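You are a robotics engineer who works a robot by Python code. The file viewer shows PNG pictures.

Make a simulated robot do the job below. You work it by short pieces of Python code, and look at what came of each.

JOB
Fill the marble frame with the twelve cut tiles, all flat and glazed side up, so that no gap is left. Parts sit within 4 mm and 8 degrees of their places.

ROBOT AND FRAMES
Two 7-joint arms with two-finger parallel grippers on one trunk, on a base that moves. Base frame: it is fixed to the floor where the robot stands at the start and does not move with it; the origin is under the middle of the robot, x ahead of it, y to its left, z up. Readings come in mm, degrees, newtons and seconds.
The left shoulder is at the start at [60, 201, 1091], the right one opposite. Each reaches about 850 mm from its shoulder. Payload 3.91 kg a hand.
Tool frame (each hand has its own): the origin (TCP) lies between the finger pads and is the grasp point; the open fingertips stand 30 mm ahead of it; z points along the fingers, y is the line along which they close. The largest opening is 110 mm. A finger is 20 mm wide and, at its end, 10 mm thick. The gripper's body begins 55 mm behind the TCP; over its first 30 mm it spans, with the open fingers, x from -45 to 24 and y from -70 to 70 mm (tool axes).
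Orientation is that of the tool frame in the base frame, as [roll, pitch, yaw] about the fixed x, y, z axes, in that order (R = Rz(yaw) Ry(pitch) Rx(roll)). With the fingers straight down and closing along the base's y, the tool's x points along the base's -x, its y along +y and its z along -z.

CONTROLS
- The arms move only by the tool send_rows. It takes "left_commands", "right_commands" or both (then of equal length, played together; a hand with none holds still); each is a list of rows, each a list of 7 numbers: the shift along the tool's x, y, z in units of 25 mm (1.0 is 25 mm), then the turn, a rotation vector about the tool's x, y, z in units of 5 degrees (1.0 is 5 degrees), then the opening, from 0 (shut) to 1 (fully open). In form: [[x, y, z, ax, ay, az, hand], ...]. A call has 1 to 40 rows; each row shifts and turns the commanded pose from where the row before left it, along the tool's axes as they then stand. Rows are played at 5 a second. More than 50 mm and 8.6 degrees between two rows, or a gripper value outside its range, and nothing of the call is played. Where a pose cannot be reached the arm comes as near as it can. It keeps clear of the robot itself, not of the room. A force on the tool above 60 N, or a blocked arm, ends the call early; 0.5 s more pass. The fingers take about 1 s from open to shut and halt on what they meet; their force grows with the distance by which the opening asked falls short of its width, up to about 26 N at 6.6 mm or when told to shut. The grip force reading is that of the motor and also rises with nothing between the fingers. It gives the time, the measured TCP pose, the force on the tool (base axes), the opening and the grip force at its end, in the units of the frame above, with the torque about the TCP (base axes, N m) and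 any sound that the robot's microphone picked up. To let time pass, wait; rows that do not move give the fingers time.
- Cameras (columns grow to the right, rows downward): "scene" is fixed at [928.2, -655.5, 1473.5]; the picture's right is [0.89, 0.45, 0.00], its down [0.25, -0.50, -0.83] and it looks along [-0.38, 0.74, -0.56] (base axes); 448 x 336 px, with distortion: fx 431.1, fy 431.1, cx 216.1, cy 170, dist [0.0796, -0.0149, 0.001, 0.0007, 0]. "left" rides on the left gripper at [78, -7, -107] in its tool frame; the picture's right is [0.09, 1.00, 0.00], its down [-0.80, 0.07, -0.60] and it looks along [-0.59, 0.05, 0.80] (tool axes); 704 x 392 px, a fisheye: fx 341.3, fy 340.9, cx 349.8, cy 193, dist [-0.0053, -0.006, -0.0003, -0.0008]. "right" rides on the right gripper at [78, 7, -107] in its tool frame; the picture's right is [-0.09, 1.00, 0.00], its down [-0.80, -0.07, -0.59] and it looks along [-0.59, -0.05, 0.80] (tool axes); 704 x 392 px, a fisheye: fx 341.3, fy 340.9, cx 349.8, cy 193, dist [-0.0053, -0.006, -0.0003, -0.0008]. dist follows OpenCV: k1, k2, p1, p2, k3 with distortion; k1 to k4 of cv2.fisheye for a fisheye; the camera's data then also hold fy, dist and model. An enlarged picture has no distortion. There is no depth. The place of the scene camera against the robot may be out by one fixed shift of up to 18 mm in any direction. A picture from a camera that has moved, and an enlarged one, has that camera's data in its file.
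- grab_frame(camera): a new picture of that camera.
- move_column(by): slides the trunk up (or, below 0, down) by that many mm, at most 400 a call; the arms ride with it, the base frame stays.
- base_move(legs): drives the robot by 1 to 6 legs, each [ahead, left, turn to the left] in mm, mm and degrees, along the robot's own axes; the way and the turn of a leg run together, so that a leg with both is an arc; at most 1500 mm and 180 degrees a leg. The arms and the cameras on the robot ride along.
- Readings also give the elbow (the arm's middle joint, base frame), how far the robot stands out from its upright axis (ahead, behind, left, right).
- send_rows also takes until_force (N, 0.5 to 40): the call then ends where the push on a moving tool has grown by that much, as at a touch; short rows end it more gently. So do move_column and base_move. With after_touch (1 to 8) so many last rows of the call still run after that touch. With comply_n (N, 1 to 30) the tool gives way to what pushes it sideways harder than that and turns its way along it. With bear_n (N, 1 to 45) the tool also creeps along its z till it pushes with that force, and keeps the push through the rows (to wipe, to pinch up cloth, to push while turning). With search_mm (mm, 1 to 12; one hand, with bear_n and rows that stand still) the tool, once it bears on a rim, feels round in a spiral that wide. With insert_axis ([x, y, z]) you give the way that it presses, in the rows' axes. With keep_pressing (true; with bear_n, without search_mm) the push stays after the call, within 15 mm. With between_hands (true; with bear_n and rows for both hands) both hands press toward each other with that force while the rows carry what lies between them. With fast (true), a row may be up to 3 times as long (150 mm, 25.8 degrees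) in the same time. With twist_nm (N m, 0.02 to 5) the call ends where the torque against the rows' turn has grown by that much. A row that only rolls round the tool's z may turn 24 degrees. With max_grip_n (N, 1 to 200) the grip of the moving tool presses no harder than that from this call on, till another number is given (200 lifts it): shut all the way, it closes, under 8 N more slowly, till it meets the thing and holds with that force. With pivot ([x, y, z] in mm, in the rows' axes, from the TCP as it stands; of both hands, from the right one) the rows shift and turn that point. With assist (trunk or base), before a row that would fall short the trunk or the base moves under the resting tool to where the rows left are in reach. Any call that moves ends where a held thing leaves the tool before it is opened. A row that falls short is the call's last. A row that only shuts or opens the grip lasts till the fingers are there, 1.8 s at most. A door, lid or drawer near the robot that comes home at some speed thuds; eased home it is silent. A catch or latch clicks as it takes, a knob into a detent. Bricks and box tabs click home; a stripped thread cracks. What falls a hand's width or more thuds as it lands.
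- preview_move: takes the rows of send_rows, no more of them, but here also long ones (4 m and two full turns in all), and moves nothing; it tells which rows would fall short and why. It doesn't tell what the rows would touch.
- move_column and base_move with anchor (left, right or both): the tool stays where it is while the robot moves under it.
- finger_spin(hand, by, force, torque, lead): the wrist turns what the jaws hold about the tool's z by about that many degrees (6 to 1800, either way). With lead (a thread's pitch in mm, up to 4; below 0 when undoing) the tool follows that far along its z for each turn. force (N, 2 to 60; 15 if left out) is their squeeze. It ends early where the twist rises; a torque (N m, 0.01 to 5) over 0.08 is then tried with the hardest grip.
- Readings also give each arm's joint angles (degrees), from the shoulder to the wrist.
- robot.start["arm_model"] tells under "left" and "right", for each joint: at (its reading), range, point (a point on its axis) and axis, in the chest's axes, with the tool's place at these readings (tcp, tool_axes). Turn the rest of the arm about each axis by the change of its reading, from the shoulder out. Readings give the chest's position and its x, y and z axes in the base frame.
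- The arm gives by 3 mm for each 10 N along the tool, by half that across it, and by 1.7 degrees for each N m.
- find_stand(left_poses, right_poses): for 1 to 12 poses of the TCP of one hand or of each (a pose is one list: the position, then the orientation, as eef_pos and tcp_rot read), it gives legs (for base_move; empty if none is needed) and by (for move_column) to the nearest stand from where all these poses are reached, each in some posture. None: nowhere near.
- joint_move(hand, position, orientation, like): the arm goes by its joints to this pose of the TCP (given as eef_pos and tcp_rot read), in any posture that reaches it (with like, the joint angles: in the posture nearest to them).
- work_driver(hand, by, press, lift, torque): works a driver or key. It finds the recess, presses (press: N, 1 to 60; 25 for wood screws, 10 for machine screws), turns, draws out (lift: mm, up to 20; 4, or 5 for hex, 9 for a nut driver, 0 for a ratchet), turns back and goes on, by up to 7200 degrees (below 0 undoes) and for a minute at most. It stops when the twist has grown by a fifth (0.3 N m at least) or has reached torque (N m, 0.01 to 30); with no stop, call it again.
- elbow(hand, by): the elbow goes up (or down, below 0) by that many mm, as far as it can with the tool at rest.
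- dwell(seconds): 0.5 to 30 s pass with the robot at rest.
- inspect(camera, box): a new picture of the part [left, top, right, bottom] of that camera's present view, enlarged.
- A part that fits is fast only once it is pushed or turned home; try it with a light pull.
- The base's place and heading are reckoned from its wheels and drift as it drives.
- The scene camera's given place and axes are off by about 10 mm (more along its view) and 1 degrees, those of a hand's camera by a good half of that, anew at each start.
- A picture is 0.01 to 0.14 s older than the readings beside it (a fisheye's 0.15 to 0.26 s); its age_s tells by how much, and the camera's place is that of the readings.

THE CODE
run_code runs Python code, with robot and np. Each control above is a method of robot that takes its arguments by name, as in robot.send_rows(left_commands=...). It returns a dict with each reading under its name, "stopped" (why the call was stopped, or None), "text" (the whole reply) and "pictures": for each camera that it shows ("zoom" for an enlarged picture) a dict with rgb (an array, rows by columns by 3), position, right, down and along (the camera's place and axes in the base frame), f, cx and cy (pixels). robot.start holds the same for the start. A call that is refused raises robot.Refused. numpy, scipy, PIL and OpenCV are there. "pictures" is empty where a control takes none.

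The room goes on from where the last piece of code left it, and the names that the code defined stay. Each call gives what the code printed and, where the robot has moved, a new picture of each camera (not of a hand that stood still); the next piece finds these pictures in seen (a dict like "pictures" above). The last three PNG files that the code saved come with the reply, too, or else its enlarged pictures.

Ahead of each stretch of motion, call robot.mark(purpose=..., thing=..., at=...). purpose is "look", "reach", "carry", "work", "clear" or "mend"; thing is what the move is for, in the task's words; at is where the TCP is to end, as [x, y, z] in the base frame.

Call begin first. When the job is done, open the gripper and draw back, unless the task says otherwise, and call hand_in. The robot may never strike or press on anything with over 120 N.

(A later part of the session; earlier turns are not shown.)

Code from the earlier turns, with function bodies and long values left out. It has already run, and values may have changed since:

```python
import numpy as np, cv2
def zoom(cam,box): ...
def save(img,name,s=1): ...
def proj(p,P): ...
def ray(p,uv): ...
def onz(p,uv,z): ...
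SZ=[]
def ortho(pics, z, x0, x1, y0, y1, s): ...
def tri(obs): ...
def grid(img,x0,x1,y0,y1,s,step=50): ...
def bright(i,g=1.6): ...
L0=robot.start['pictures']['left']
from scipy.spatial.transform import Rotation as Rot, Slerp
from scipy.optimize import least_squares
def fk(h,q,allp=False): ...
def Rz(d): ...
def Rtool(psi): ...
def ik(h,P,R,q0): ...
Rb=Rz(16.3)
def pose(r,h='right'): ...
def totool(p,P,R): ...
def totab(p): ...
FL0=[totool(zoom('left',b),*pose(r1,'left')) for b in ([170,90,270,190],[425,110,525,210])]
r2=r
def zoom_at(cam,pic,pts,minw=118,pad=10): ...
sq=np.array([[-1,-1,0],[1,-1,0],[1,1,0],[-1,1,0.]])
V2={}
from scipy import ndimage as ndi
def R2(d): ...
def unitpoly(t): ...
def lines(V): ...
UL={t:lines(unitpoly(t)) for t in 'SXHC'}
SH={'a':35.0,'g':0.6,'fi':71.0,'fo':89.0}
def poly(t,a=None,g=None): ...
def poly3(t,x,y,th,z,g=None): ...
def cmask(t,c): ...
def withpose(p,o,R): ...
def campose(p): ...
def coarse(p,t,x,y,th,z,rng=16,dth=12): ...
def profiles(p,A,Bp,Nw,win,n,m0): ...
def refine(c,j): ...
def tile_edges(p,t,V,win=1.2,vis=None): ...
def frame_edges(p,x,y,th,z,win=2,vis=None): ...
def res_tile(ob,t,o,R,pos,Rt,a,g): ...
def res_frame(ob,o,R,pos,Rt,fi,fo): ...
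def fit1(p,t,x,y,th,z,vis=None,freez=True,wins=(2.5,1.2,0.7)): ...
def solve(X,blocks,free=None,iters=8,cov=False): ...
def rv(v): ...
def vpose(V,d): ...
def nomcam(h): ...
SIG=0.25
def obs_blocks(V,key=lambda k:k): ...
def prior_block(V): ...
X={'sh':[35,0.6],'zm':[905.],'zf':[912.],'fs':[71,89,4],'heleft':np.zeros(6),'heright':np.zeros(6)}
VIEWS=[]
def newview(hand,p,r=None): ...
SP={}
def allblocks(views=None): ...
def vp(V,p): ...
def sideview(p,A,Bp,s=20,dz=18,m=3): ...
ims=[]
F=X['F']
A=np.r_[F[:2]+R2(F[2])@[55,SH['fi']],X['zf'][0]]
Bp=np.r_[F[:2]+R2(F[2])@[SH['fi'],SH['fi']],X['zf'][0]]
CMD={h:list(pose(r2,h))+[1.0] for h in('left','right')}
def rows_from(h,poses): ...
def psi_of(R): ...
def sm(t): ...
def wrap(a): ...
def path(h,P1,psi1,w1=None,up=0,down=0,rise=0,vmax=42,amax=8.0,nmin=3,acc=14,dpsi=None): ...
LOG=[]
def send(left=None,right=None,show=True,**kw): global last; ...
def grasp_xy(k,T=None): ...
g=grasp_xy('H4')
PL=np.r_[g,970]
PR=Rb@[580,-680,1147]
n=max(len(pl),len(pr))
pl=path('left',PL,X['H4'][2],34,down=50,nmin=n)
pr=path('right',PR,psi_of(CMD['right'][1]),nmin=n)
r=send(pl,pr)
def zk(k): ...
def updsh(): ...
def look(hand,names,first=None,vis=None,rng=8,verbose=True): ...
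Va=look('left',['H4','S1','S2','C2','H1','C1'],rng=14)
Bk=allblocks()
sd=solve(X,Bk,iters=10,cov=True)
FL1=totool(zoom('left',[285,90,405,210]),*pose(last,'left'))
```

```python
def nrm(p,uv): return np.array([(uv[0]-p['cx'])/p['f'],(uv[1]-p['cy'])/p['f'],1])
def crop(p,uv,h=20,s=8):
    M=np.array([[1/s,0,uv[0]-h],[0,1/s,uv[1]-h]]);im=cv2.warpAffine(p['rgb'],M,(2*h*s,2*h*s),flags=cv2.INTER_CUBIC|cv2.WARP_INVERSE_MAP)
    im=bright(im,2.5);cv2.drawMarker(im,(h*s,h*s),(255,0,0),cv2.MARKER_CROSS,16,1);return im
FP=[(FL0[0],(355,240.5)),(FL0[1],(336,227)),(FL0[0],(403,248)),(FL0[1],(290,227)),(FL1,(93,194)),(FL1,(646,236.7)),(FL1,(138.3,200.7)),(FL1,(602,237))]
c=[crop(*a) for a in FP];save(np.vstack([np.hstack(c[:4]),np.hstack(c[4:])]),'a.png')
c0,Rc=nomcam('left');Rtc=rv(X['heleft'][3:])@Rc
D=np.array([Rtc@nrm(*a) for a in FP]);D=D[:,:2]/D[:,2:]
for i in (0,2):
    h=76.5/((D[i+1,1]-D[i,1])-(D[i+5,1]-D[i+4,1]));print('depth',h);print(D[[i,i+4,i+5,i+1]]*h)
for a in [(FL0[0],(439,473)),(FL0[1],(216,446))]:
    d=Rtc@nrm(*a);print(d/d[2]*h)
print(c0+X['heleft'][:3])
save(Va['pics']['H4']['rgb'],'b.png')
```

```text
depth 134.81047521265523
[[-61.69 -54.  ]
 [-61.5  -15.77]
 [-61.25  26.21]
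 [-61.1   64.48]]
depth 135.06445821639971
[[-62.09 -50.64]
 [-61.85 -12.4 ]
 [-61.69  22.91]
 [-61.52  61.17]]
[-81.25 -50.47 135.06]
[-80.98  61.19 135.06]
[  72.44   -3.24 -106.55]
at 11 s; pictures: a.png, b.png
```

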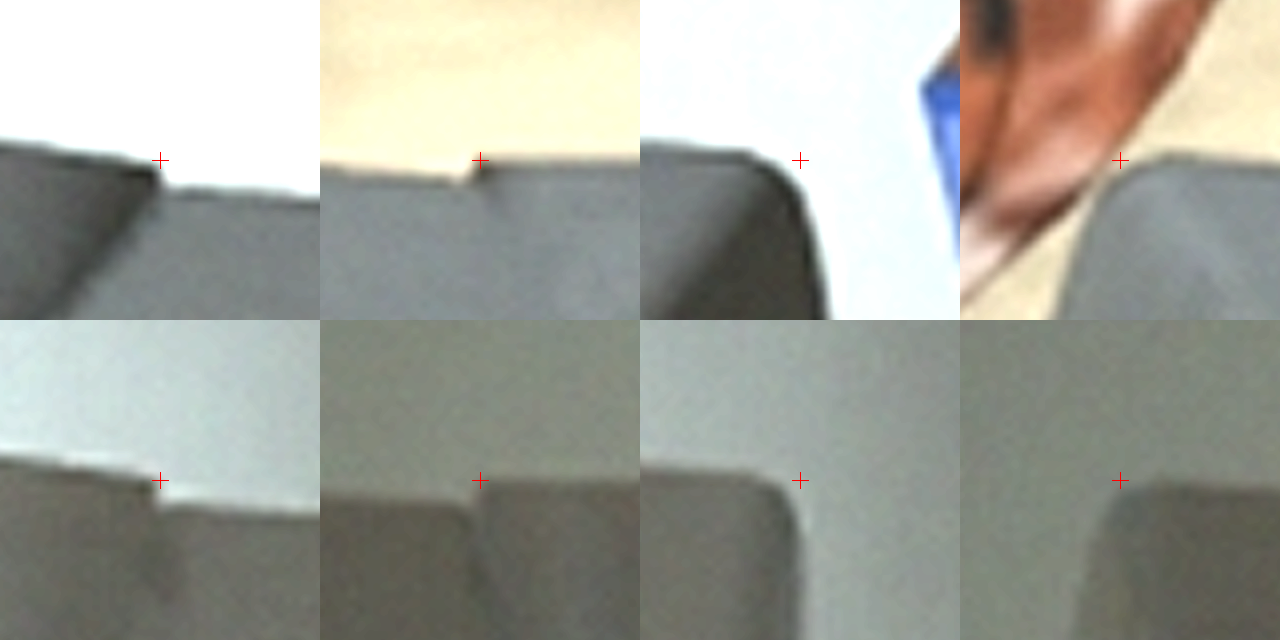

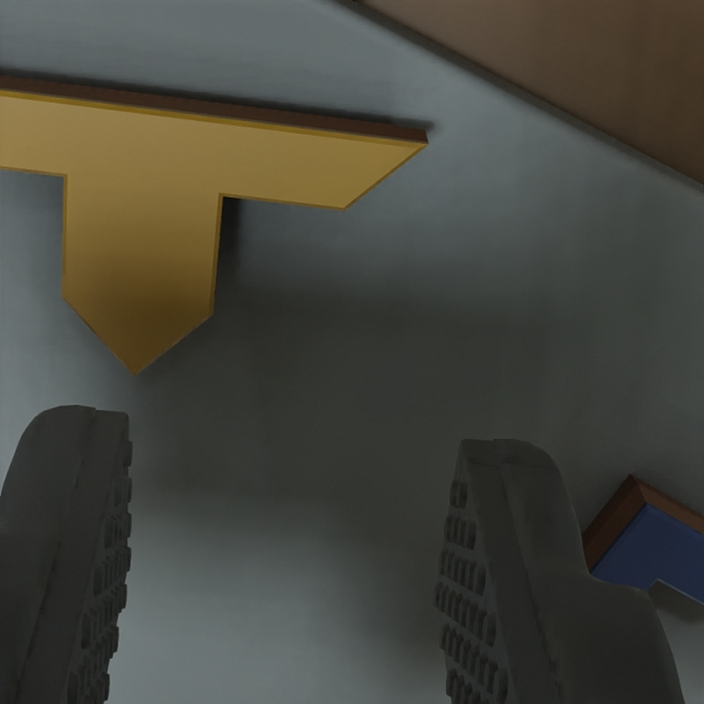

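```python
TIPC=Rtc.T@np.array([-71.45,5.28,135.0]);YC=Rtc.T@np.array([0.58/115,1,0])
def handeye(he=None):
    he=X['heleft'] if he is None else he;return c0+he[:3],rv(he[3:])@Rc
def fing(he):
    c,R=handeye(he);return np.r_[(c+R@TIPC-[0,0,30])/0.05,(R@YC)[0]/0.0005]
def BA(iters=6,verbose=True):
    Bk=allblocks()+[(fing,['heleft'],0),(lambda s:(s[:1]-35)/0.1,['sh'],0)];sd=solve(X,Bk,iters=iters,cov=True);updsh()
    if verbose:
        for k in('sh','zm','zf','fs','heleft','X','F'):print(k,X[k],sd[k])
def toolpose(V):
    o,R=vpose(V,X[V['key']]);c,Rk=handeye();Rt=R@Rk.T;return o-Rt@c,Rt
def fingvis(V,P):
    Pt,Rt=toolpose(V);c,_=handeye();q=Rt.T@(P-Pt);w=V['r']['left_width']/2
    S=c+(q-c)*np.linspace(0.25,1,120)[:,None];ay=abs(S[:,1]);m=1.0
    hit=(abs(S[:,0])<np.where(S[:,2]>8,10.3,12)+m)&(ay>w-m)&(ay<w+np.where(S[:,2]>8,10.5,17)+m)&(S[:,2]<30.5)
    hit|=(S[:,2]<-53)&(S[:,0]<26)&(ay<75)
    return not hit.any()
BA()
VIEWS[3]['obs']={k:v for k,v in VIEWS[3]['obs'].items()}
def report(V):
    P,R=toolpose(V);print('tool',P,'psi',round(psi_of(R),2),'tilt',np.degrees(R[:2,2]),'minus cmd',P-V['cmd'][0],round(wrap(psi_of(R)-psi_of(V['cmd'][1])),2),'minus read',P-V['r']['left_eef_pos'])
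def relook(names,**kw):
    V=look('left',names,vis=fingvis,**kw);report(V);return V
V=relook(['H4','S1','S2','C2','H1','C1','S4','C3'])
VIEWS[3]['obs']=V['obs'];VIEWS.pop();del X[V['key']];BA();V=VIEWS[3];report(V);print(X['H4'])
for f,ks,rob in obs_blocks(V):print(ks[:2],round(np.median(abs(f(*[X[k] for k in ks])))*SIG,3),end='; ')
```

```text
sh [35.09  0.67] [0.07 0.01]
zm [903.49] [0.66]
zf [914.59] [0.65]
fs [70.68 89.03  2.81] [0.14 0.18 0.04]
heleft [-6.12  1.99  1.8  -0.1   0.46  0.19] [0.21 0.18 0.12 0.07 0.09 0.03]
X [ 844.7  -126.55   17.  ] [0.68 0.65 0.09]
F [ 844.71 -126.59   17.  ] [0.68 0.65 0.07]
v5 left {'S1': 80, 'S2': 29, 'C2': 46, 'H1': 60, 'C1': 21} innov [-1.14  0.22 -0.14 -0.02 -0.11  0.07]
tool [631.91 149.2  970.45] psi 37.45 tilt [0.18 0.12] minus cmd [0.69 1.   0.45] -0.16 minus read [0.71 1.1  0.75]
sh [35.08  0.67] [0.07 0.01]
zm [903.63] [0.66]
zf [914.73] [0.65]
fs [70.64 88.98  2.81] [0.14 0.17 0.04]
heleft [-5.89  2.08  1.92 -0.06  0.36  0.19] [0.2  0.18 0.12 0.07 0.08 0.03]
X [ 844.63 -126.4    17.  ] [0.68 0.65 0.09]
F [ 844.65 -126.44   16.99] [0.68 0.65 0.07]
tool [632.   149.22 970.46] psi 37.45 tilt [0.16 0.13] minus cmd [0.78 1.02 0.46] -0.17 minus read [0.8  1.12 0.76]
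[616.95 144.21  37.45]
['v3', 'S1'] 0.076; ['v3', 'S2'] 0.142; ['v3', 'C2'] 0.052; ['v3', 'H1'] 0.049; ['v3', 'C1'] 0.087;
at 11 s; pictures: 099_zoom.png, 100_zoom.png, 101_zoom.png
```

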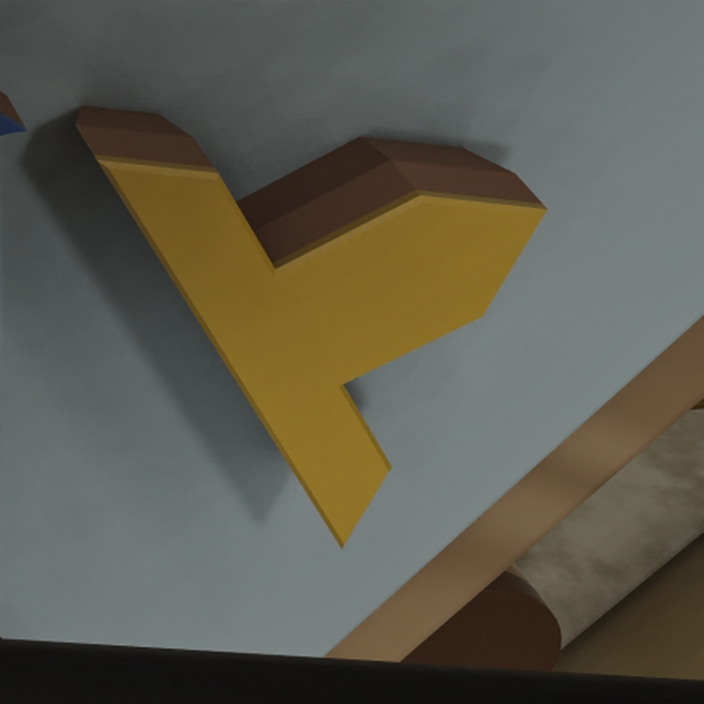

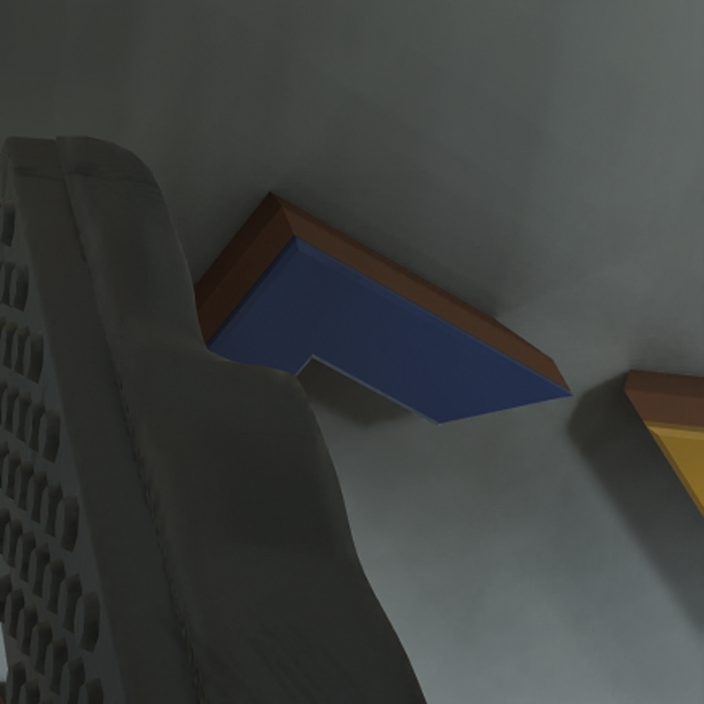

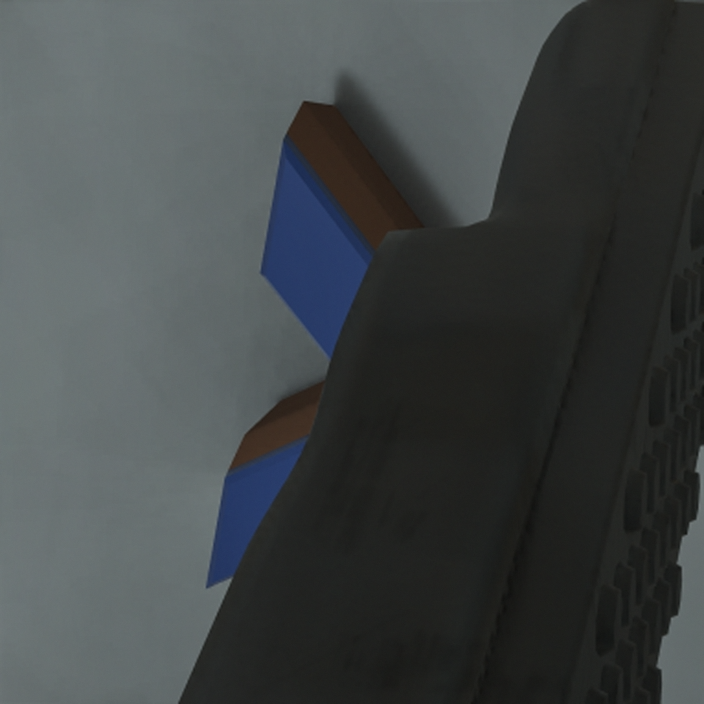

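```python
def cscore(t,c):
    r,g,b=c[...,0],c[...,1],c[...,2];s=r+g+b+8
    return {'S':(g-r)/s,'C':(b-r)/s,'H':(g-b)/s,'X':(r-2*g+b)/s}[t]
def tile_edges(p,t,V,win=1.2,vis=None):
    out=[];n=len(V);up=np.cross(V[1]-V[0],V[2]-V[1]);up=up/np.linalg.norm(up)
    if up@(p['position']-V[0])<0:up=-up
    for e in range(n):
        A,Bp=V[e],V[(e+1)%n];L=np.linalg.norm(Bp-A);Nw=np.cross((Bp-A)/L,up)
        if Nw@(p['position']-A)>0: A=A-up*GL[0];Bp=Bp-up*GL[0]
        for P,u,nn,ss,c in profiles(p,A,Bp,Nw,win,max(4,int(L/2.5)),2.0):
            if vis is not None and not vis(P):continue
            m=cmask(t,c);sc=cscore(t,c);d=np.zeros(len(sc));d[3:-3]=sc[:-6]-sc[6:];d[:9]=0;d[-10:]=0
            d[9:]*=m[2:-7]
            j=d.argmax()
            if d[j]<0.035:continue
            f=sc[j-4:j+5]-(sc[j-8:j-4].mean()+sc[j+5:j+9].mean())/2
            ks=[k for k in range(8) if f[k]>=0>f[k+1]]
            if not ks:continue
            k=min(ks,key=lambda k:abs(k-3.5));jj=j-4+k+f[k]/(f[k]-f[k+1])
            q=u+nn*(ss[0]+jj*.5);out.append((e,(q[0]-p['cx'])/p['f'],(q[1]-p['cy'])/p['f']))
    return np.array(out).reshape(-1,3)
GL=np.array([0.6,0.4,0.5])
def res_tile(ob,t,o,R,pos,Rt,a,g,gl=None):
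    gl=GL if gl is None else gl
    D=np.c_[ob[:,1:],np.ones(len(ob))]@(Rt.T@R).T;oo=Rt.T@(o-pos)
    X=oo[:2]+D[:,:2]*(-oo[2]/D[:,2])[:,None];N,d=UL[t];e=ob[:,0].astype(int)
    ta=(D[:,:2]*N[e]).sum(1)/abs(D[:,2])
    return (X*N[e]).sum(1)-(d[e]*a-g)-np.maximum(0,gl[1]*ta-gl[2])-gl[0]*np.maximum(0,-ta)
X['gl']=GL.copy()
def obs_blocks(V):
    Bk=[];vk=V['key'];sg=SIG*V.get('sig',1)
    for k,ob in V['obs'].items():
        if len(ob)<8:continue
        if k=='F':
            Bk.append((lambda d,F,fs,zf,ob=ob,V=V:res_frame(ob,*vpose(V,d),np.array([F[0],F[1],zf[0]-fs[2]]),Rz(F[2]),fs[0],fs[1])/sg,[vk,'F','fs','zf'],0.5))
        else:
            z_='zf' if (k=='X' or k.endswith('p')) else 'zm'
            Bk.append((lambda d,T,z,sh,gl,ob=ob,V=V,t=k[0]:res_tile(ob,t,*vpose(V,d),np.array([T[0],T[1],z[0]]),Rz(T[2]),sh[0],sh[1],gl)/sg,[vk,k,z_,'sh','gl'],0.5))
    return Bk
def BA(iters=6,verbose=True):
    Bk=allblocks()+[(fing,['heleft'],0),(lambda s:(s[:1]-35)/0.1,['sh'],0),(lambda g:(g-[.6,.4,.5])/0.2,['gl'],0)];sd=solve(X,Bk,iters=iters,cov=True);updsh();GL[:]=X['gl']
    if verbose:
        for k in('sh','gl','zm','zf','fs','heleft','X','F'):print(k,X[k],sd[k])
VIEWS[0]['pics']=V2['left'];VIEWS[1]['pics']=V2['right'];VIEWS[2]['pics']=SP
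for i in (0,1,2,4):VIEWS[i]['sig']=1.5
Vn=relook(['H4','S1','S2','C2','H1','C1','S4','C3']);VIEWS[3]['pics']=Vn['pics'];VIEWS.pop();del X[Vn['key']]
for V in VIEWS:
    for k,p in V['pics'].items():
        if k=='F' or p is None:continue
        v,ob,e=fit1(vp(V,p),k[0],*X[k],zk(k),freez=False,wins=(1.5,0.8),vis=(lambda P:fingvis(V,P)) if V['hand']=='left' else None)
        V['obs'].pop(k,None)
        if v is not None and e<0.15 and len(ob)>=15:V['obs'][k]=ob
        else: print('fail',V['key'],k,len(ob),e)
BA(10)
for V in VIEWS:
    for f,ks,rob in obs_blocks(V):rr=f(*[X[k] for k in ks])*SIG*V.get('sig',1);print(ks[1],len(rr),round(np.median(abs(rr)),2),round(np.median(rr),2),end='; ')
    print()
V=VIEWS[3];report(V)
def overlay(V,k,g=1.5):
    p=V['pics'][k];im=bright(p['rgb'],g).copy()
    for e,a,b in V['obs'].get(k,[]):cv2.circle(im,(int(round(a*p['f']+p['cx'])),int(round(b*p['f']+p['cy']))),2,(255,0,255),-1)
    if k!='F':cv2.polylines(im,[np.round(proj(vp(V,p),poly3(k[0],*X[k],zk(k)))*16).astype(np.int32)],True,(0,255,255),1,cv2.LINE_AA,4)
    return im
save(np.hstack([overlay(V,'H4'),overlay(V,'S1')]),'a.png')
```

```text
v5 left {'S1': 80, 'S2': 34, 'C2': 46, 'H1': 60, 'C1': 21} innov [-0.87  0.43 -0.   -0.04 -0.01  0.03]
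tool [632.02 149.33 970.47] psi 37.41 tilt [0.08 0.09] minus cmd [0.8  1.13 0.47] -0.2 minus read [0.82 1.23 0.77]
fail v1 H1 44 0.3090327354493314
fail v1 H2 59 0.1692919177463693
fail v1 H4 28 0.4442189921498433
fail v1 C1 37 0.19412180220767933
fail v2 H1 52 0.1554241186987838
fail v2 H2 41 0.29903683358850364
fail v2 H4 60 0.21020056401488507
fail v2 C1 40 0.15308946887250097
fail v3 H4 2 9
fail v3 C3 6 9
sh [35.03  0.65] [0.07 0.02]
gl [0.72 0.56 0.41] [0.07 0.08 0.07]
zm [902.81] [0.67]
zf [914.] [0.66]
fs [70.85 89.23  2.73] [0.14 0.18 0.07]
heleft [-6.01  2.04  1.86 -0.08  0.41  0.19] [0.2  0.18 0.12 0.07 0.08 0.03]
X [ 845.32 -127.05   17.01] [0.68 0.66 0.1 ]
F [ 845.33 -127.06   16.99] [0.68 0.66 0.07]
F 212 0.05 0.0; H1 66 0.08 0.04; H2 66 0.02 -0.01; H3 30 0.11 -0.09; H4 43 0.09 0.08; C1 46 0.05 -0.05; C3 46 0.02 -0.0; C4 15 0.03 0.01; S1 72 0.11 0.11; S2 80 0.04 0.04; S3 80 0.02 -0.01; S4 80 0.04 -0.04; X 80 0.04 0.04; 
F 173 0.03 0.02; H3 57 0.08 0.05; C2 45 0.09 -0.04; C3 46 0.04 -0.02; C4 42 0.09 -0.09; S1 80 0.03 -0.02; S2 80 0.1 -0.05; S3 80 0.05 -0.03; S4 80 0.07 -0.06; X 70 0.03 0.02; 
F 390 0.04 -0.0; H3 57 0.09 0.07; C2 46 0.15 -0.13; C3 46 0.06 -0.04; C4 44 0.09 0.01; S1 80 0.07 -0.02; S2 65 0.04 0.0; S3 80 0.05 0.01; S4 80 0.08 -0.0; X 80 0.07 0.06; 
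S1 80 0.03 -0.01; S2 34 0.07 0.07; C2 46 0.04 0.01; H1 61 0.03 0.01; C1 21 0.01 0.01; 
F 175 0.05 -0.02; X 78 0.04 0.01; S1 80 0.07 -0.04; S2 80 0.09 -0.02; S3 70 0.06 -0.05; 
tool [631.91 149.3  970.2 ] psi 37.44 tilt [0.09 0.11] minus cmd [0.69 1.11 0.2 ] -0.17 minus read [0.71 1.2  0.5 ]
at 11 s; pictures: a.png
```

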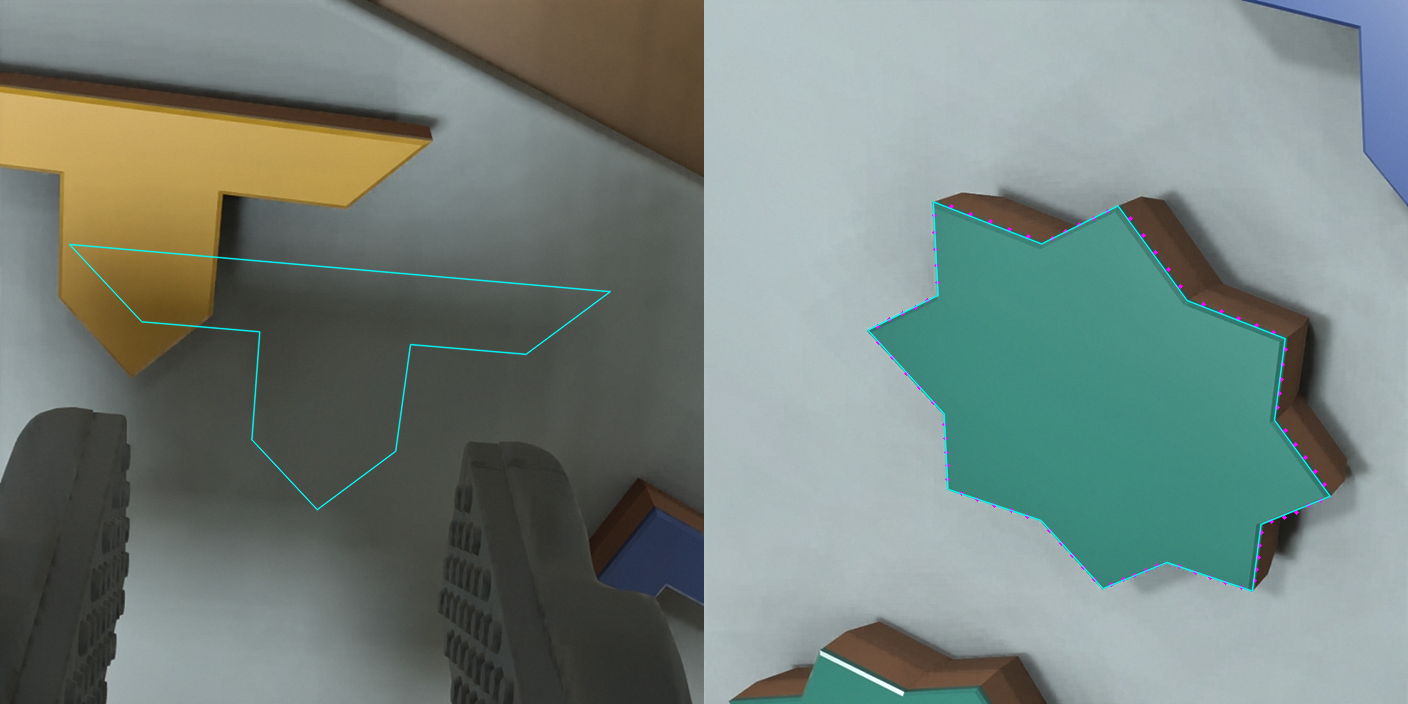

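```python
A=zoom('scene',[225,140,299,195]);Bz=zoom('right',[640,60,704,150])
save(bright(np.hstack([A['rgb'],SZ[0]['rgb']]),1.6),'s.png',1.6)
save(bright(Bz['rgb'],1.5),'r.png')
p=zoom('left',[240,10,390,150]);V=VIEWS[3];q=vp(V,p)
c=coarse(q,'H',*X['H4'],zk('H4'),rng=45,dth=12);print(c)
v,ob,e=fit1(q,'H',*c[1:],zk('H4'));print(v,len(ob),e,X['H4'])
save(bright(p['rgb'],1.4),'l.png')
```

```text
(np.float64(0.41646746347941566), np.float64(618.586657726597), np.float64(114.97784071689068), np.float64(35.2642375328288))
[618.96 114.93  35.37 901.43] 59 0.0563611155909971 [617.09 144.48  37.26]
at 11 s; pictures: s.png, r.png, l.png
```

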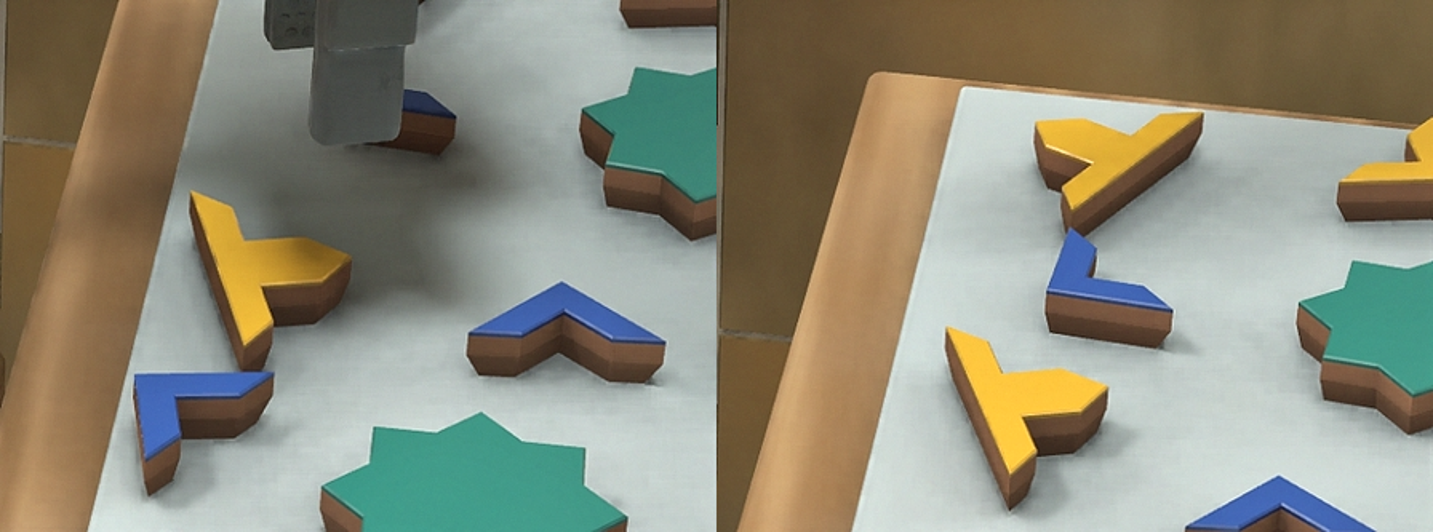

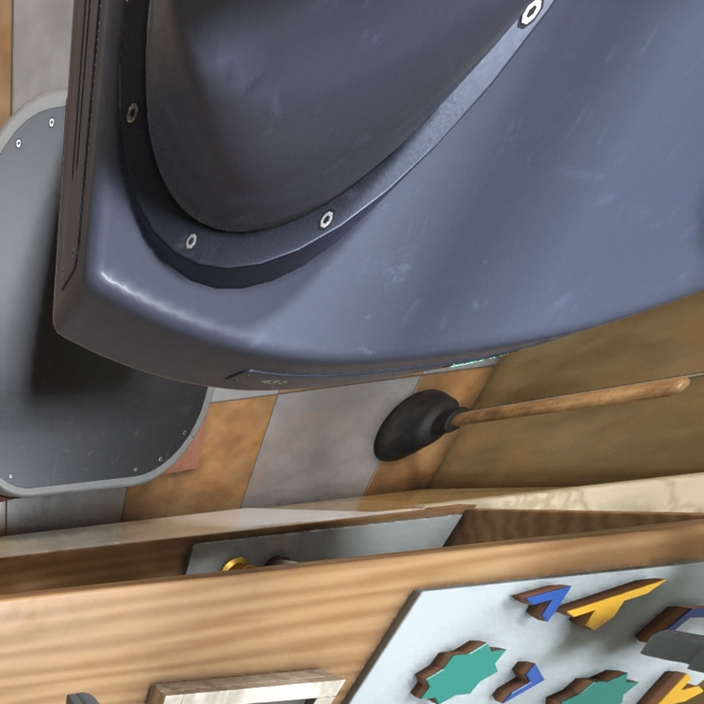

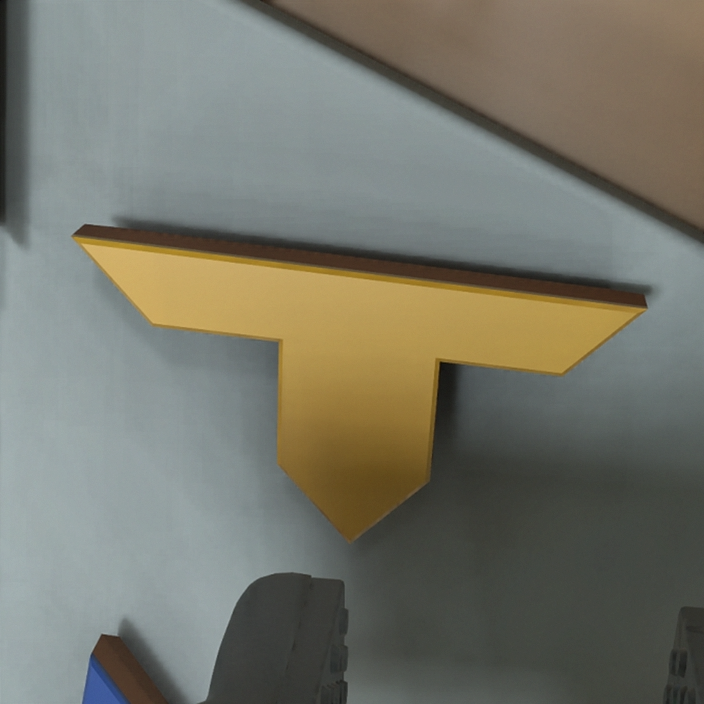

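```python
for W_ in VIEWS:W_['obs'].pop('H4',None)
V=VIEWS[3];V['pics']['H4']=p;V['obs']['H4']=ob;X['H4']=v[:3];BA(verbose=False);print(X['H4'],X['zm']);report(V)
def cmd_for(V,P,psi):
    """commanded pose that brings the seen tool to P, psi"""
    Pt,Rt=toolpose(V);return V['cmd'][0]+(np.array(P)-Pt),psi_of(V['cmd'][1])+wrap(psi-psi_of(Rt))
def mark(purpose,thing,P): robot.mark(purpose=purpose,thing=thing,at=[round(float(x),1) for x in P])
G=np.r_[grasp_xy('H4'),zk('H4')+23.0]
Pc,ps=cmd_for(V,G,X['H4'][2]);mark('reach','yellow edge tile',Pc)
send(path('left',Pc,ps,down=30,acc=7))
V=relook(['H4','S1','C3','S3','S4','C1','S2']);print(G)
save(np.hstack([overlay(V,'H4'),overlay(V,'S1')]),'a.png')
```

```text
[618.61 114.79  35.51] [902.84]
tool [631.91 149.3  970.22] psi 37.44 tilt [0.09 0.11] minus cmd [0.69 1.1  0.22] -0.17 minus read [0.71 1.2  0.52]
t 12.4 pos [635.0, 127.0, 924.9] cmd [635.42 126.17 925.62] rot [179.9, -0.1, -144.6] F [-0.3, -0.1, 0.1] w 33.6 gf 0.1 stopped None
    ["left joints allow a turn about the tool's z of: [220.0, -230.0]"]
v5 left {'H4': 45, 'S1': 65, 'C1': 31} innov [ 0.65  0.02  1.57 -0.07 -0.15  0.44]
tool [636.07 127.99 926.45] psi 35.85 tilt [-0.14 -0.08] minus cmd [0.66 1.82 0.83] 0.17 minus read [1.07 0.99 1.55]
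[636.11 127.27 925.84]
at 12 s; pictures: scene, left, a.png
```

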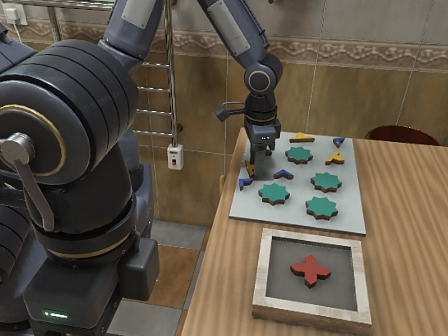

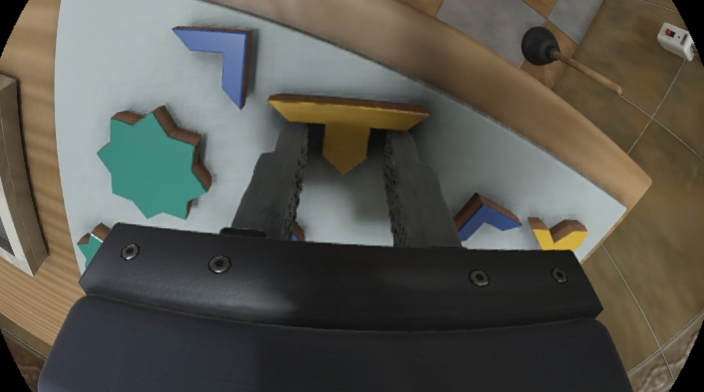

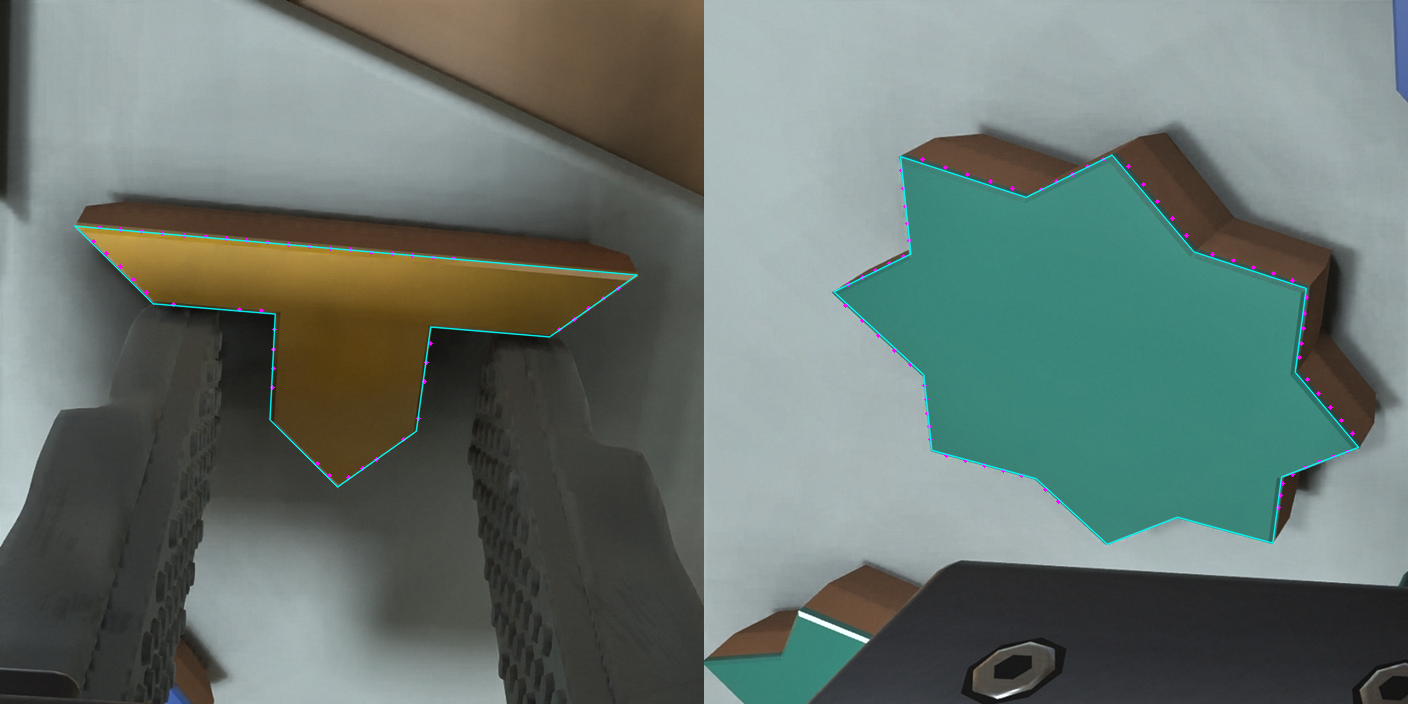

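```python
Vn=relook(['H4','S1','C2','H1','C1']);VIEWS.pop();
p=Vn['pics']['H4'];q=vp(Vn,p);P=poly3('H',*X['H4'],zk('H4'))
rows=[]
for e in range(9):
    A,Bp=P[e],P[(e+1)%9];Nw=np.cross((Bp-A)/np.linalg.norm(Bp-A),[0,0,1.]);L=np.linalg.norm(Bp-A)
    T,S=np.meshgrid(np.arange(0,L,1/7),np.arange(-2,2,1/50));Q=A+T[...,None]*(Bp-A)/L+S[...,None]*Nw
    uv=proj(q,Q.reshape(-1,3)).astype(np.float32);rows.append(cv2.remap(p['rgb'],uv[:,0].reshape(T.shape),uv[:,1].reshape(T.shape),cv2.INTER_CUBIC))
im=np.hstack(rows);f=im.astype(float);s=f.sum(-1)+8
g1=np.clip((f[...,1]-f[...,2])/s*600,0,255);g2=np.clip(128+(f[...,1]-.55*f[...,0]-.45*f[...,2])/s*1800,0,255)
o=np.vstack([bright(im,2),np.dstack([g1]*3).astype(np.uint8),np.dstack([g2]*3).astype(np.uint8)]);o[100::200,::6]=(0,255,255)
save(o,'a.png')
```

```text
v6 left {'H4': 44, 'S1': 65, 'C2': 46, 'C1': 31} innov [ 0.78 -0.14  1.63 -0.05 -0.11  0.47]
tool [636.1 127.9 926.5] psi 35.89 tilt [-0.18 -0.06] minus cmd [0.68 1.73 0.87] 0.2 minus read [1.1 0.9 1.6]
at 12 s; pictures: a.png
```

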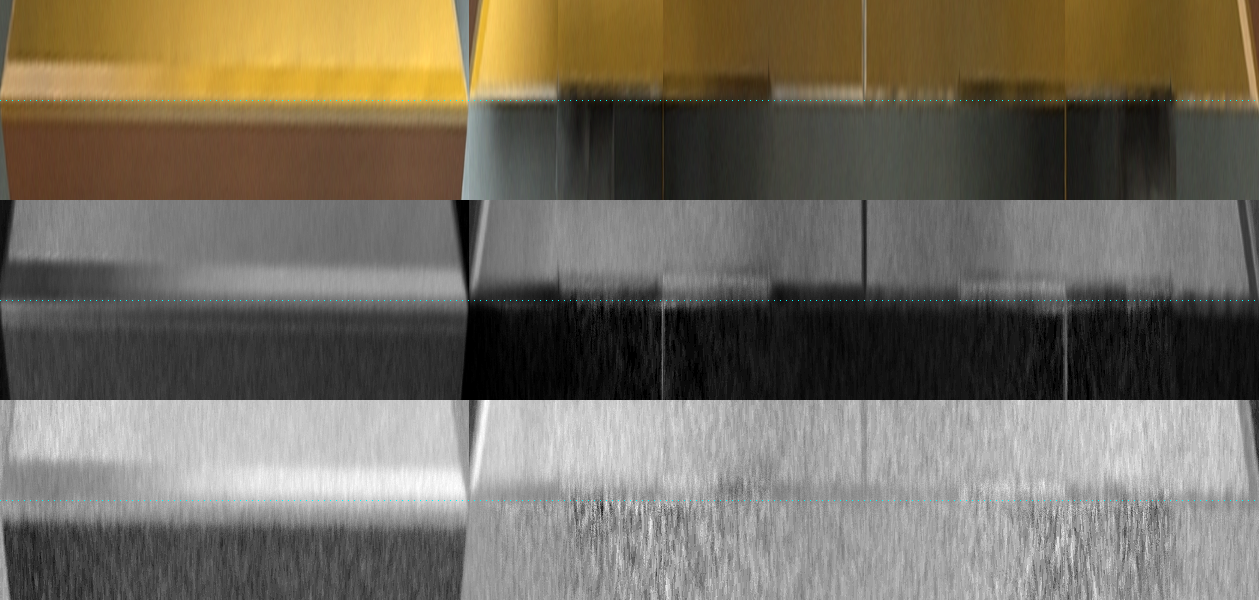

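```python
def hscore(t,c):
    r,g,b=c[...,0],c[...,1],c[...,2];s=r+g+b+8
    return {'S':(g-r)/s,'C':(b-r)/s,'H':(g-.55*r-.45*b)/s,'X':(.4*r+.6*b-g)/s}[t]
def tile_edges(p,t,V,win=1.2,vis=None):
    out=[];n=len(V);up=np.cross(V[1]-V[0],V[2]-V[1]);up=up/np.linalg.norm(up)
    if up@(p['position']-V[0])<0:up=-up
    for e in range(n):
        A,Bp=V[e],V[(e+1)%n];L=np.linalg.norm(Bp-A);Nw=np.cross((Bp-A)/L,up);dv=p['position']-A;ta=-(Nw@dv)/(up@dv)
        if -0.13<ta<0.0:continue
        if ta<0: A=A-up*GL[0];Bp=Bp-up*GL[0]
        for P,u,nn,ss,c in profiles(p,A,Bp,Nw,win+1.0,max(4,int(L/2.2)),1.8):
            if vis is not None and not vis(P):continue
            k=abs((proj(p,P+Nw*.1)[0]-u)@nn)*20   # samples per mm
            c=ndi.gaussian_filter1d(c,1.0,axis=0);m=cmask(t,c)
            js=[j for j in range(5,len(m)-8) if m[j-5:j+1].all() and not m[j+1]]
            if not js:continue
            j0=js[0]
            for j in js[1:]:
                if j-js[0]<1.1*k:j0=j
            lo=max(2,int(j0-0.25*k-4));hi=min(len(m)-3,int(j0+(1.4 if ta<0 else 0.85)*k+2))
            if ta<0: gm=np.maximum(0,-np.gradient(ndi.gaussian_filter1d(hscore(t,c),1.0)));fr=0.5;mn=0.003
            else: gm=np.linalg.norm(np.gradient(c,axis=0),axis=1);fr=0.45;mn=1.5
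            mx=gm[lo:hi+1].max();pk=[j for j in range(lo,hi+1) if gm[j]>=gm[j-1] and gm[j]>gm[j+1] and gm[j]>fr*mx]
            if mx<mn or not pk:continue
            j=pk[-1];jj=j+0.5*(gm[j-1]-gm[j+1])/(gm[j-1]-2*gm[j]+gm[j+1])
            s_=ss[0]+jj*.5
            if abs(s_)>win*k/2+1:continue
            q=u+nn*s_;out.append((e,(q[0]-p['cx'])/p['f'],(q[1]-p['cy'])/p['f']))
    return np.array(out).reshape(-1,3)
VIEWS[5]['pics']=Vn['pics'];X.pop('v6',None)
for V in VIEWS[:3]:V['pics'].pop('H4',None)
def reextract(V):
    for k,p in V['pics'].items():
        if k=='F' or p is None:continue
        v,ob,e=fit1(vp(V,p),k[0],*X[k],zk(k),freez=False,wins=(1.5,0.8),vis=(lambda P:fingvis(V,P)) if V['hand']=='left' else None)
        V['obs'].pop(k,None)
        if v is not None and e<0.15 and len(ob)>=15:V['obs'][k]=ob
        else: print('fail',V['key'],k,len(ob),round(e,2))
def resid(V):
    for f,ks,rob in obs_blocks(V):rr=f(*[X[k] for k in ks])*SIG*V.get('sig',1);print(ks[1],len(rr),round(np.median(abs(rr)),2),round(np.median(rr),2),end='; ')
    print()
for V in VIEWS:reextract(V)
BA(10)
for V in VIEWS:resid(V)
for i in(3,5):report(VIEWS[i])
for V in VIEWS:
    if V['hand']!='scene':print(V['key'],prior_block(V)[0](X[V['key']],X['he'+V['hand']])*[.6,.6,.6,.1,.1,.1])
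print(X['H4'],grasp_xy('H4'))
```

```text
fail v1 C1 46 0.17
fail v2 H2 71 0.18
fail v3 C3 6 9
fail v5 H1 14 0.01
sh [35.09  0.64] [0.07 0.02]
gl [0.8  0.57 0.46] [0.06 0.07 0.07]
zm [902.19] [0.54]
zf [913.29] [0.53]
fs [70.93 89.33  2.82] [0.13 0.17 0.06]
heleft [-5.91  2.1   1.91 -0.06  0.37  0.19] [0.18 0.15 0.11 0.06 0.07 0.03]
X [ 844.78 -127.69   16.88] [0.62 0.58 0.09]
F [ 844.79 -127.7    16.87] [0.62 0.58 0.06]
F 212 0.05 0.01; H1 76 0.03 0.01; H2 76 0.03 0.0; H3 35 0.06 -0.01; C1 44 0.03 0.0; C3 47 0.04 -0.02; C4 20 0.04 0.04; S1 59 0.14 -0.05; S2 89 0.04 0.01; S3 72 0.04 0.01; S4 84 0.06 -0.01; X 96 0.03 -0.0; 
F 173 0.04 -0.0; H1 65 0.16 0.05; H2 74 0.09 0.09; H3 40 0.08 0.08; C2 50 0.08 -0.03; C3 50 0.05 -0.02; C4 47 0.06 -0.04; S1 95 0.05 0.01; S2 96 0.08 -0.01; S3 95 0.04 -0.01; S4 96 0.05 -0.03; X 84 0.03 -0.02; 
F 390 0.04 0.0; H1 67 0.06 0.06; H3 69 0.12 0.07; C1 47 0.03 0.02; C2 50 0.09 -0.09; C3 50 0.04 -0.04; C4 46 0.04 -0.04; S1 96 0.05 -0.01; S2 76 0.04 -0.0; S3 84 0.03 0.01; S4 84 0.07 -0.02; X 84 0.04 -0.01; 
H4 54 0.03 -0.02; S1 95 0.02 -0.01; S2 33 0.06 0.06; C2 36 0.03 0.03; H1 76 0.02 -0.01; C1 23 0.02 0.01; 
F 175 0.06 -0.02; X 84 0.04 -0.03; S1 95 0.05 -0.02; S2 96 0.07 0.01; S3 81 0.05 -0.03; 
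H4 67 0.05 0.04; S1 65 0.04 0.04; C2 50 0.03 0.03; C1 33 0.07 -0.07; 
tool [631.74 149.31 969.62] psi 37.3 tilt [0.07 0.14] minus cmd [ 0.52  1.12 -0.38] -0.31 minus read [ 0.54  1.21 -0.08]
tool [635.91 127.92 925.84] psi 35.74 tilt [-0.21 -0.03] minus cmd [0.49 1.75 0.21] 0.05 minus read [0.91 0.92 0.94]
v0 [ 0.74 -0.38 -0.03  0.05  0.08 -0.13]
v1 [ 0.92 -0.86 -0.82  0.01 -0.   -0.  ]
v3 [-1.22  0.43 -0.88  0.01  0.01 -0.08]
v4 [-0.97  0.85  0.75  0.02 -0.02 -0.01]
v5 [ 0.53 -0.02  0.99 -0.03 -0.08  0.33]
[618.24 114.81  35.31] [635.79 127.24]
at 12 s; pictures: none, as the robot has not moved
```

```python
def hold(w): return [(CMD['left'][0],CMD['left'][1],w/110)]
def slot(t,i,bias=0.5):
    F=X['F'];a=SH['a'];th=F[2]+90*i
    if t=='H': return np.r_[F[:2]+R2(th)@[-2*a-bias,0],wrap(th)]
    if t=='C': return np.r_[F[:2]+R2(th)@[-2*a-bias,-2*a-bias],wrap(th+45)]
    if t=='S': return np.r_[F[:2]+R2(th)@[-a-bias,-a-bias],wrap(th)]
def in_tool(V,k):
    P,R=toolpose(V);T=X[k];return R.T@(np.r_[T[:2],zk(k)]-P),R.T@Rz(T[2])
def held(t,guess_,V=None,rng=4):
    """pose of the held tile in the tool frame"""
    Fl=np.diag([-1.,1,-1]);c,Rk=handeye();o=Fl@c;R=Fl@Rk   # level frame on the tool, z up
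    p0=Fl@guess_[0];R0_=Fl@guess_[1];th=np.degrees(np.arctan2(R0_[1,0],R0_[0,0]))
    full=withpose(L0,o,R);p=withpose(zoom_at('left',full,poly3(t,*p0[:2],th,p0[2]),pad=14),o,R);w=last['left_width']/2
    def vis(P):
        q=Fl@P;S=c+(q-c)*np.linspace(0.25,1,120)[:,None];ay=abs(S[:,1]);m=1.0
        return not((abs(S[:,0])<np.where(S[:,2]>8,10.3,12)+m)&(ay>w-m)&(ay<w+np.where(S[:,2]>8,10.5,17)+m)&(S[:,2]<30.5)).any()
    cs=coarse(p,t,*p0[:2],th,p0[2],rng=rng,dth=6);v,ob,e=fit1(p,t,*cs[1:],p0[2],vis=vis,wins=(1.8,1.0,0.7))
    s=least_squares(lambda u:np.r_[res_tile(ob,t,o,R,u[[0,1,3]],rv([u[4],u[5],0])@Rz(u[2]),SH['a'],SH['g']),u[4:]*0.05],np.r_[v,0,0],loss='soft_l1',f_scale=0.1);u=s.x
    print('held',u,'expected',np.r_[p0[:2],th,p0[2]],'flatfit',v,'n',len(ob),'res',round(np.median(abs(s.fun[:len(ob)])),3),round(e,3))
    im=bright(p['rgb'],1.5).copy()
    for e,a,b in ob:cv2.circle(im,(int(round(a*p['f']+p['cx'])),int(round(b*p['f']+p['cy']))),2,(255,0,255),-1)
    global HIM;HIM=im
    return Fl@u[[0,1,3]],Fl@rv([u[4],u[5],0])@Rz(u[2])
def held_world(V,Hd):
    P,R=toolpose(V);Rw=R@Hd[1];return P+R@Hd[0],np.degrees(np.arctan2(Rw[1,0],Rw[0,0])),np.degrees(Rw[:2,2])
def cmd_place(V,Hd,T,z):
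    P,R=toolpose(V);pw,th,_=held_world(V,Hd);d=wrap(T[2]-th)
    return cmd_for(V,np.r_[T[:2],z]-Rz(d)@(pw-P),psi_of(R)+d)
V=VIEWS[5];Hd=in_tool(V,'H4')
send(hold(0),max_grip_n=12)
Hd=held('H',Hd);save(HIM,'a.png')
assert 15<last['left_width']<21
T=slot('H',0);Pc,ps=cmd_place(V,Hd,T,zk('X')+17);mark('carry','yellow edge tile',Pc)
send(path('left',Pc,ps,rise=15,up=45,down=35,acc=11))
V=relook(['X','F','S1','S2']);Hd=held('H',Hd);print(held_world(V,Hd),T)
save(np.hstack([HIM,overlay(V,'F')]),'b.png')
```

```text
t 13.9 pos [635.1, 126.7, 925.4] cmd [635.42 126.17 925.62] rot [179.7, 0.0, -144.6] F [-0.6, 0.8, 1.6] w 18.2 gf 10.0 stopped None
    ["left joints allow a turn about the tool's z of: [220.0, -230.0]"]
held [-21.83  -0.51   1.17 -22.94   2.64   0.89] expected [-21.92  -0.35  -0.43 -23.72] flatfit [-21.8   -0.05   0.1  -23.08] n 51 res 0.02 0.021
t 17.4 pos [797.2, -143.2, 952.7] cmd [ 797.62 -143.58  952.95] rot [179.9, 0.0, -164.3] F [0.3, 0.5, -1.2] w 18.2 gf 10.7 stopped None
    ["left joints allow a turn about the tool's z of: [240.0, -190.0]"]
v6 left {'S1': 95, 'S2': 45, 'F': 116} innov [-0.42 -1.   -0.48  0.03 -0.03 -0.14]
tool [ 796.88 -144.82  952.44] psi 15.59 tilt [0.06 0.09] minus cmd [-0.74 -1.24 -0.52] -0.04 minus read [-0.32 -1.62 -0.26]
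held [-21.81  -0.11   0.1  -23.01   0.07   0.29] expected [-21.83  -0.51   1.19 -22.94] flatfit [-21.74  -0.09   0.07 -23.21] n 62 res 0.01 0.019
(array([ 775.92, -150.75,  929.39]), np.float64(15.692505141721348), array([ 0.23, -0.07])) [ 777.15 -148.22   16.87]
at 17 s; pictures: scene, left, a.png, b.png
```

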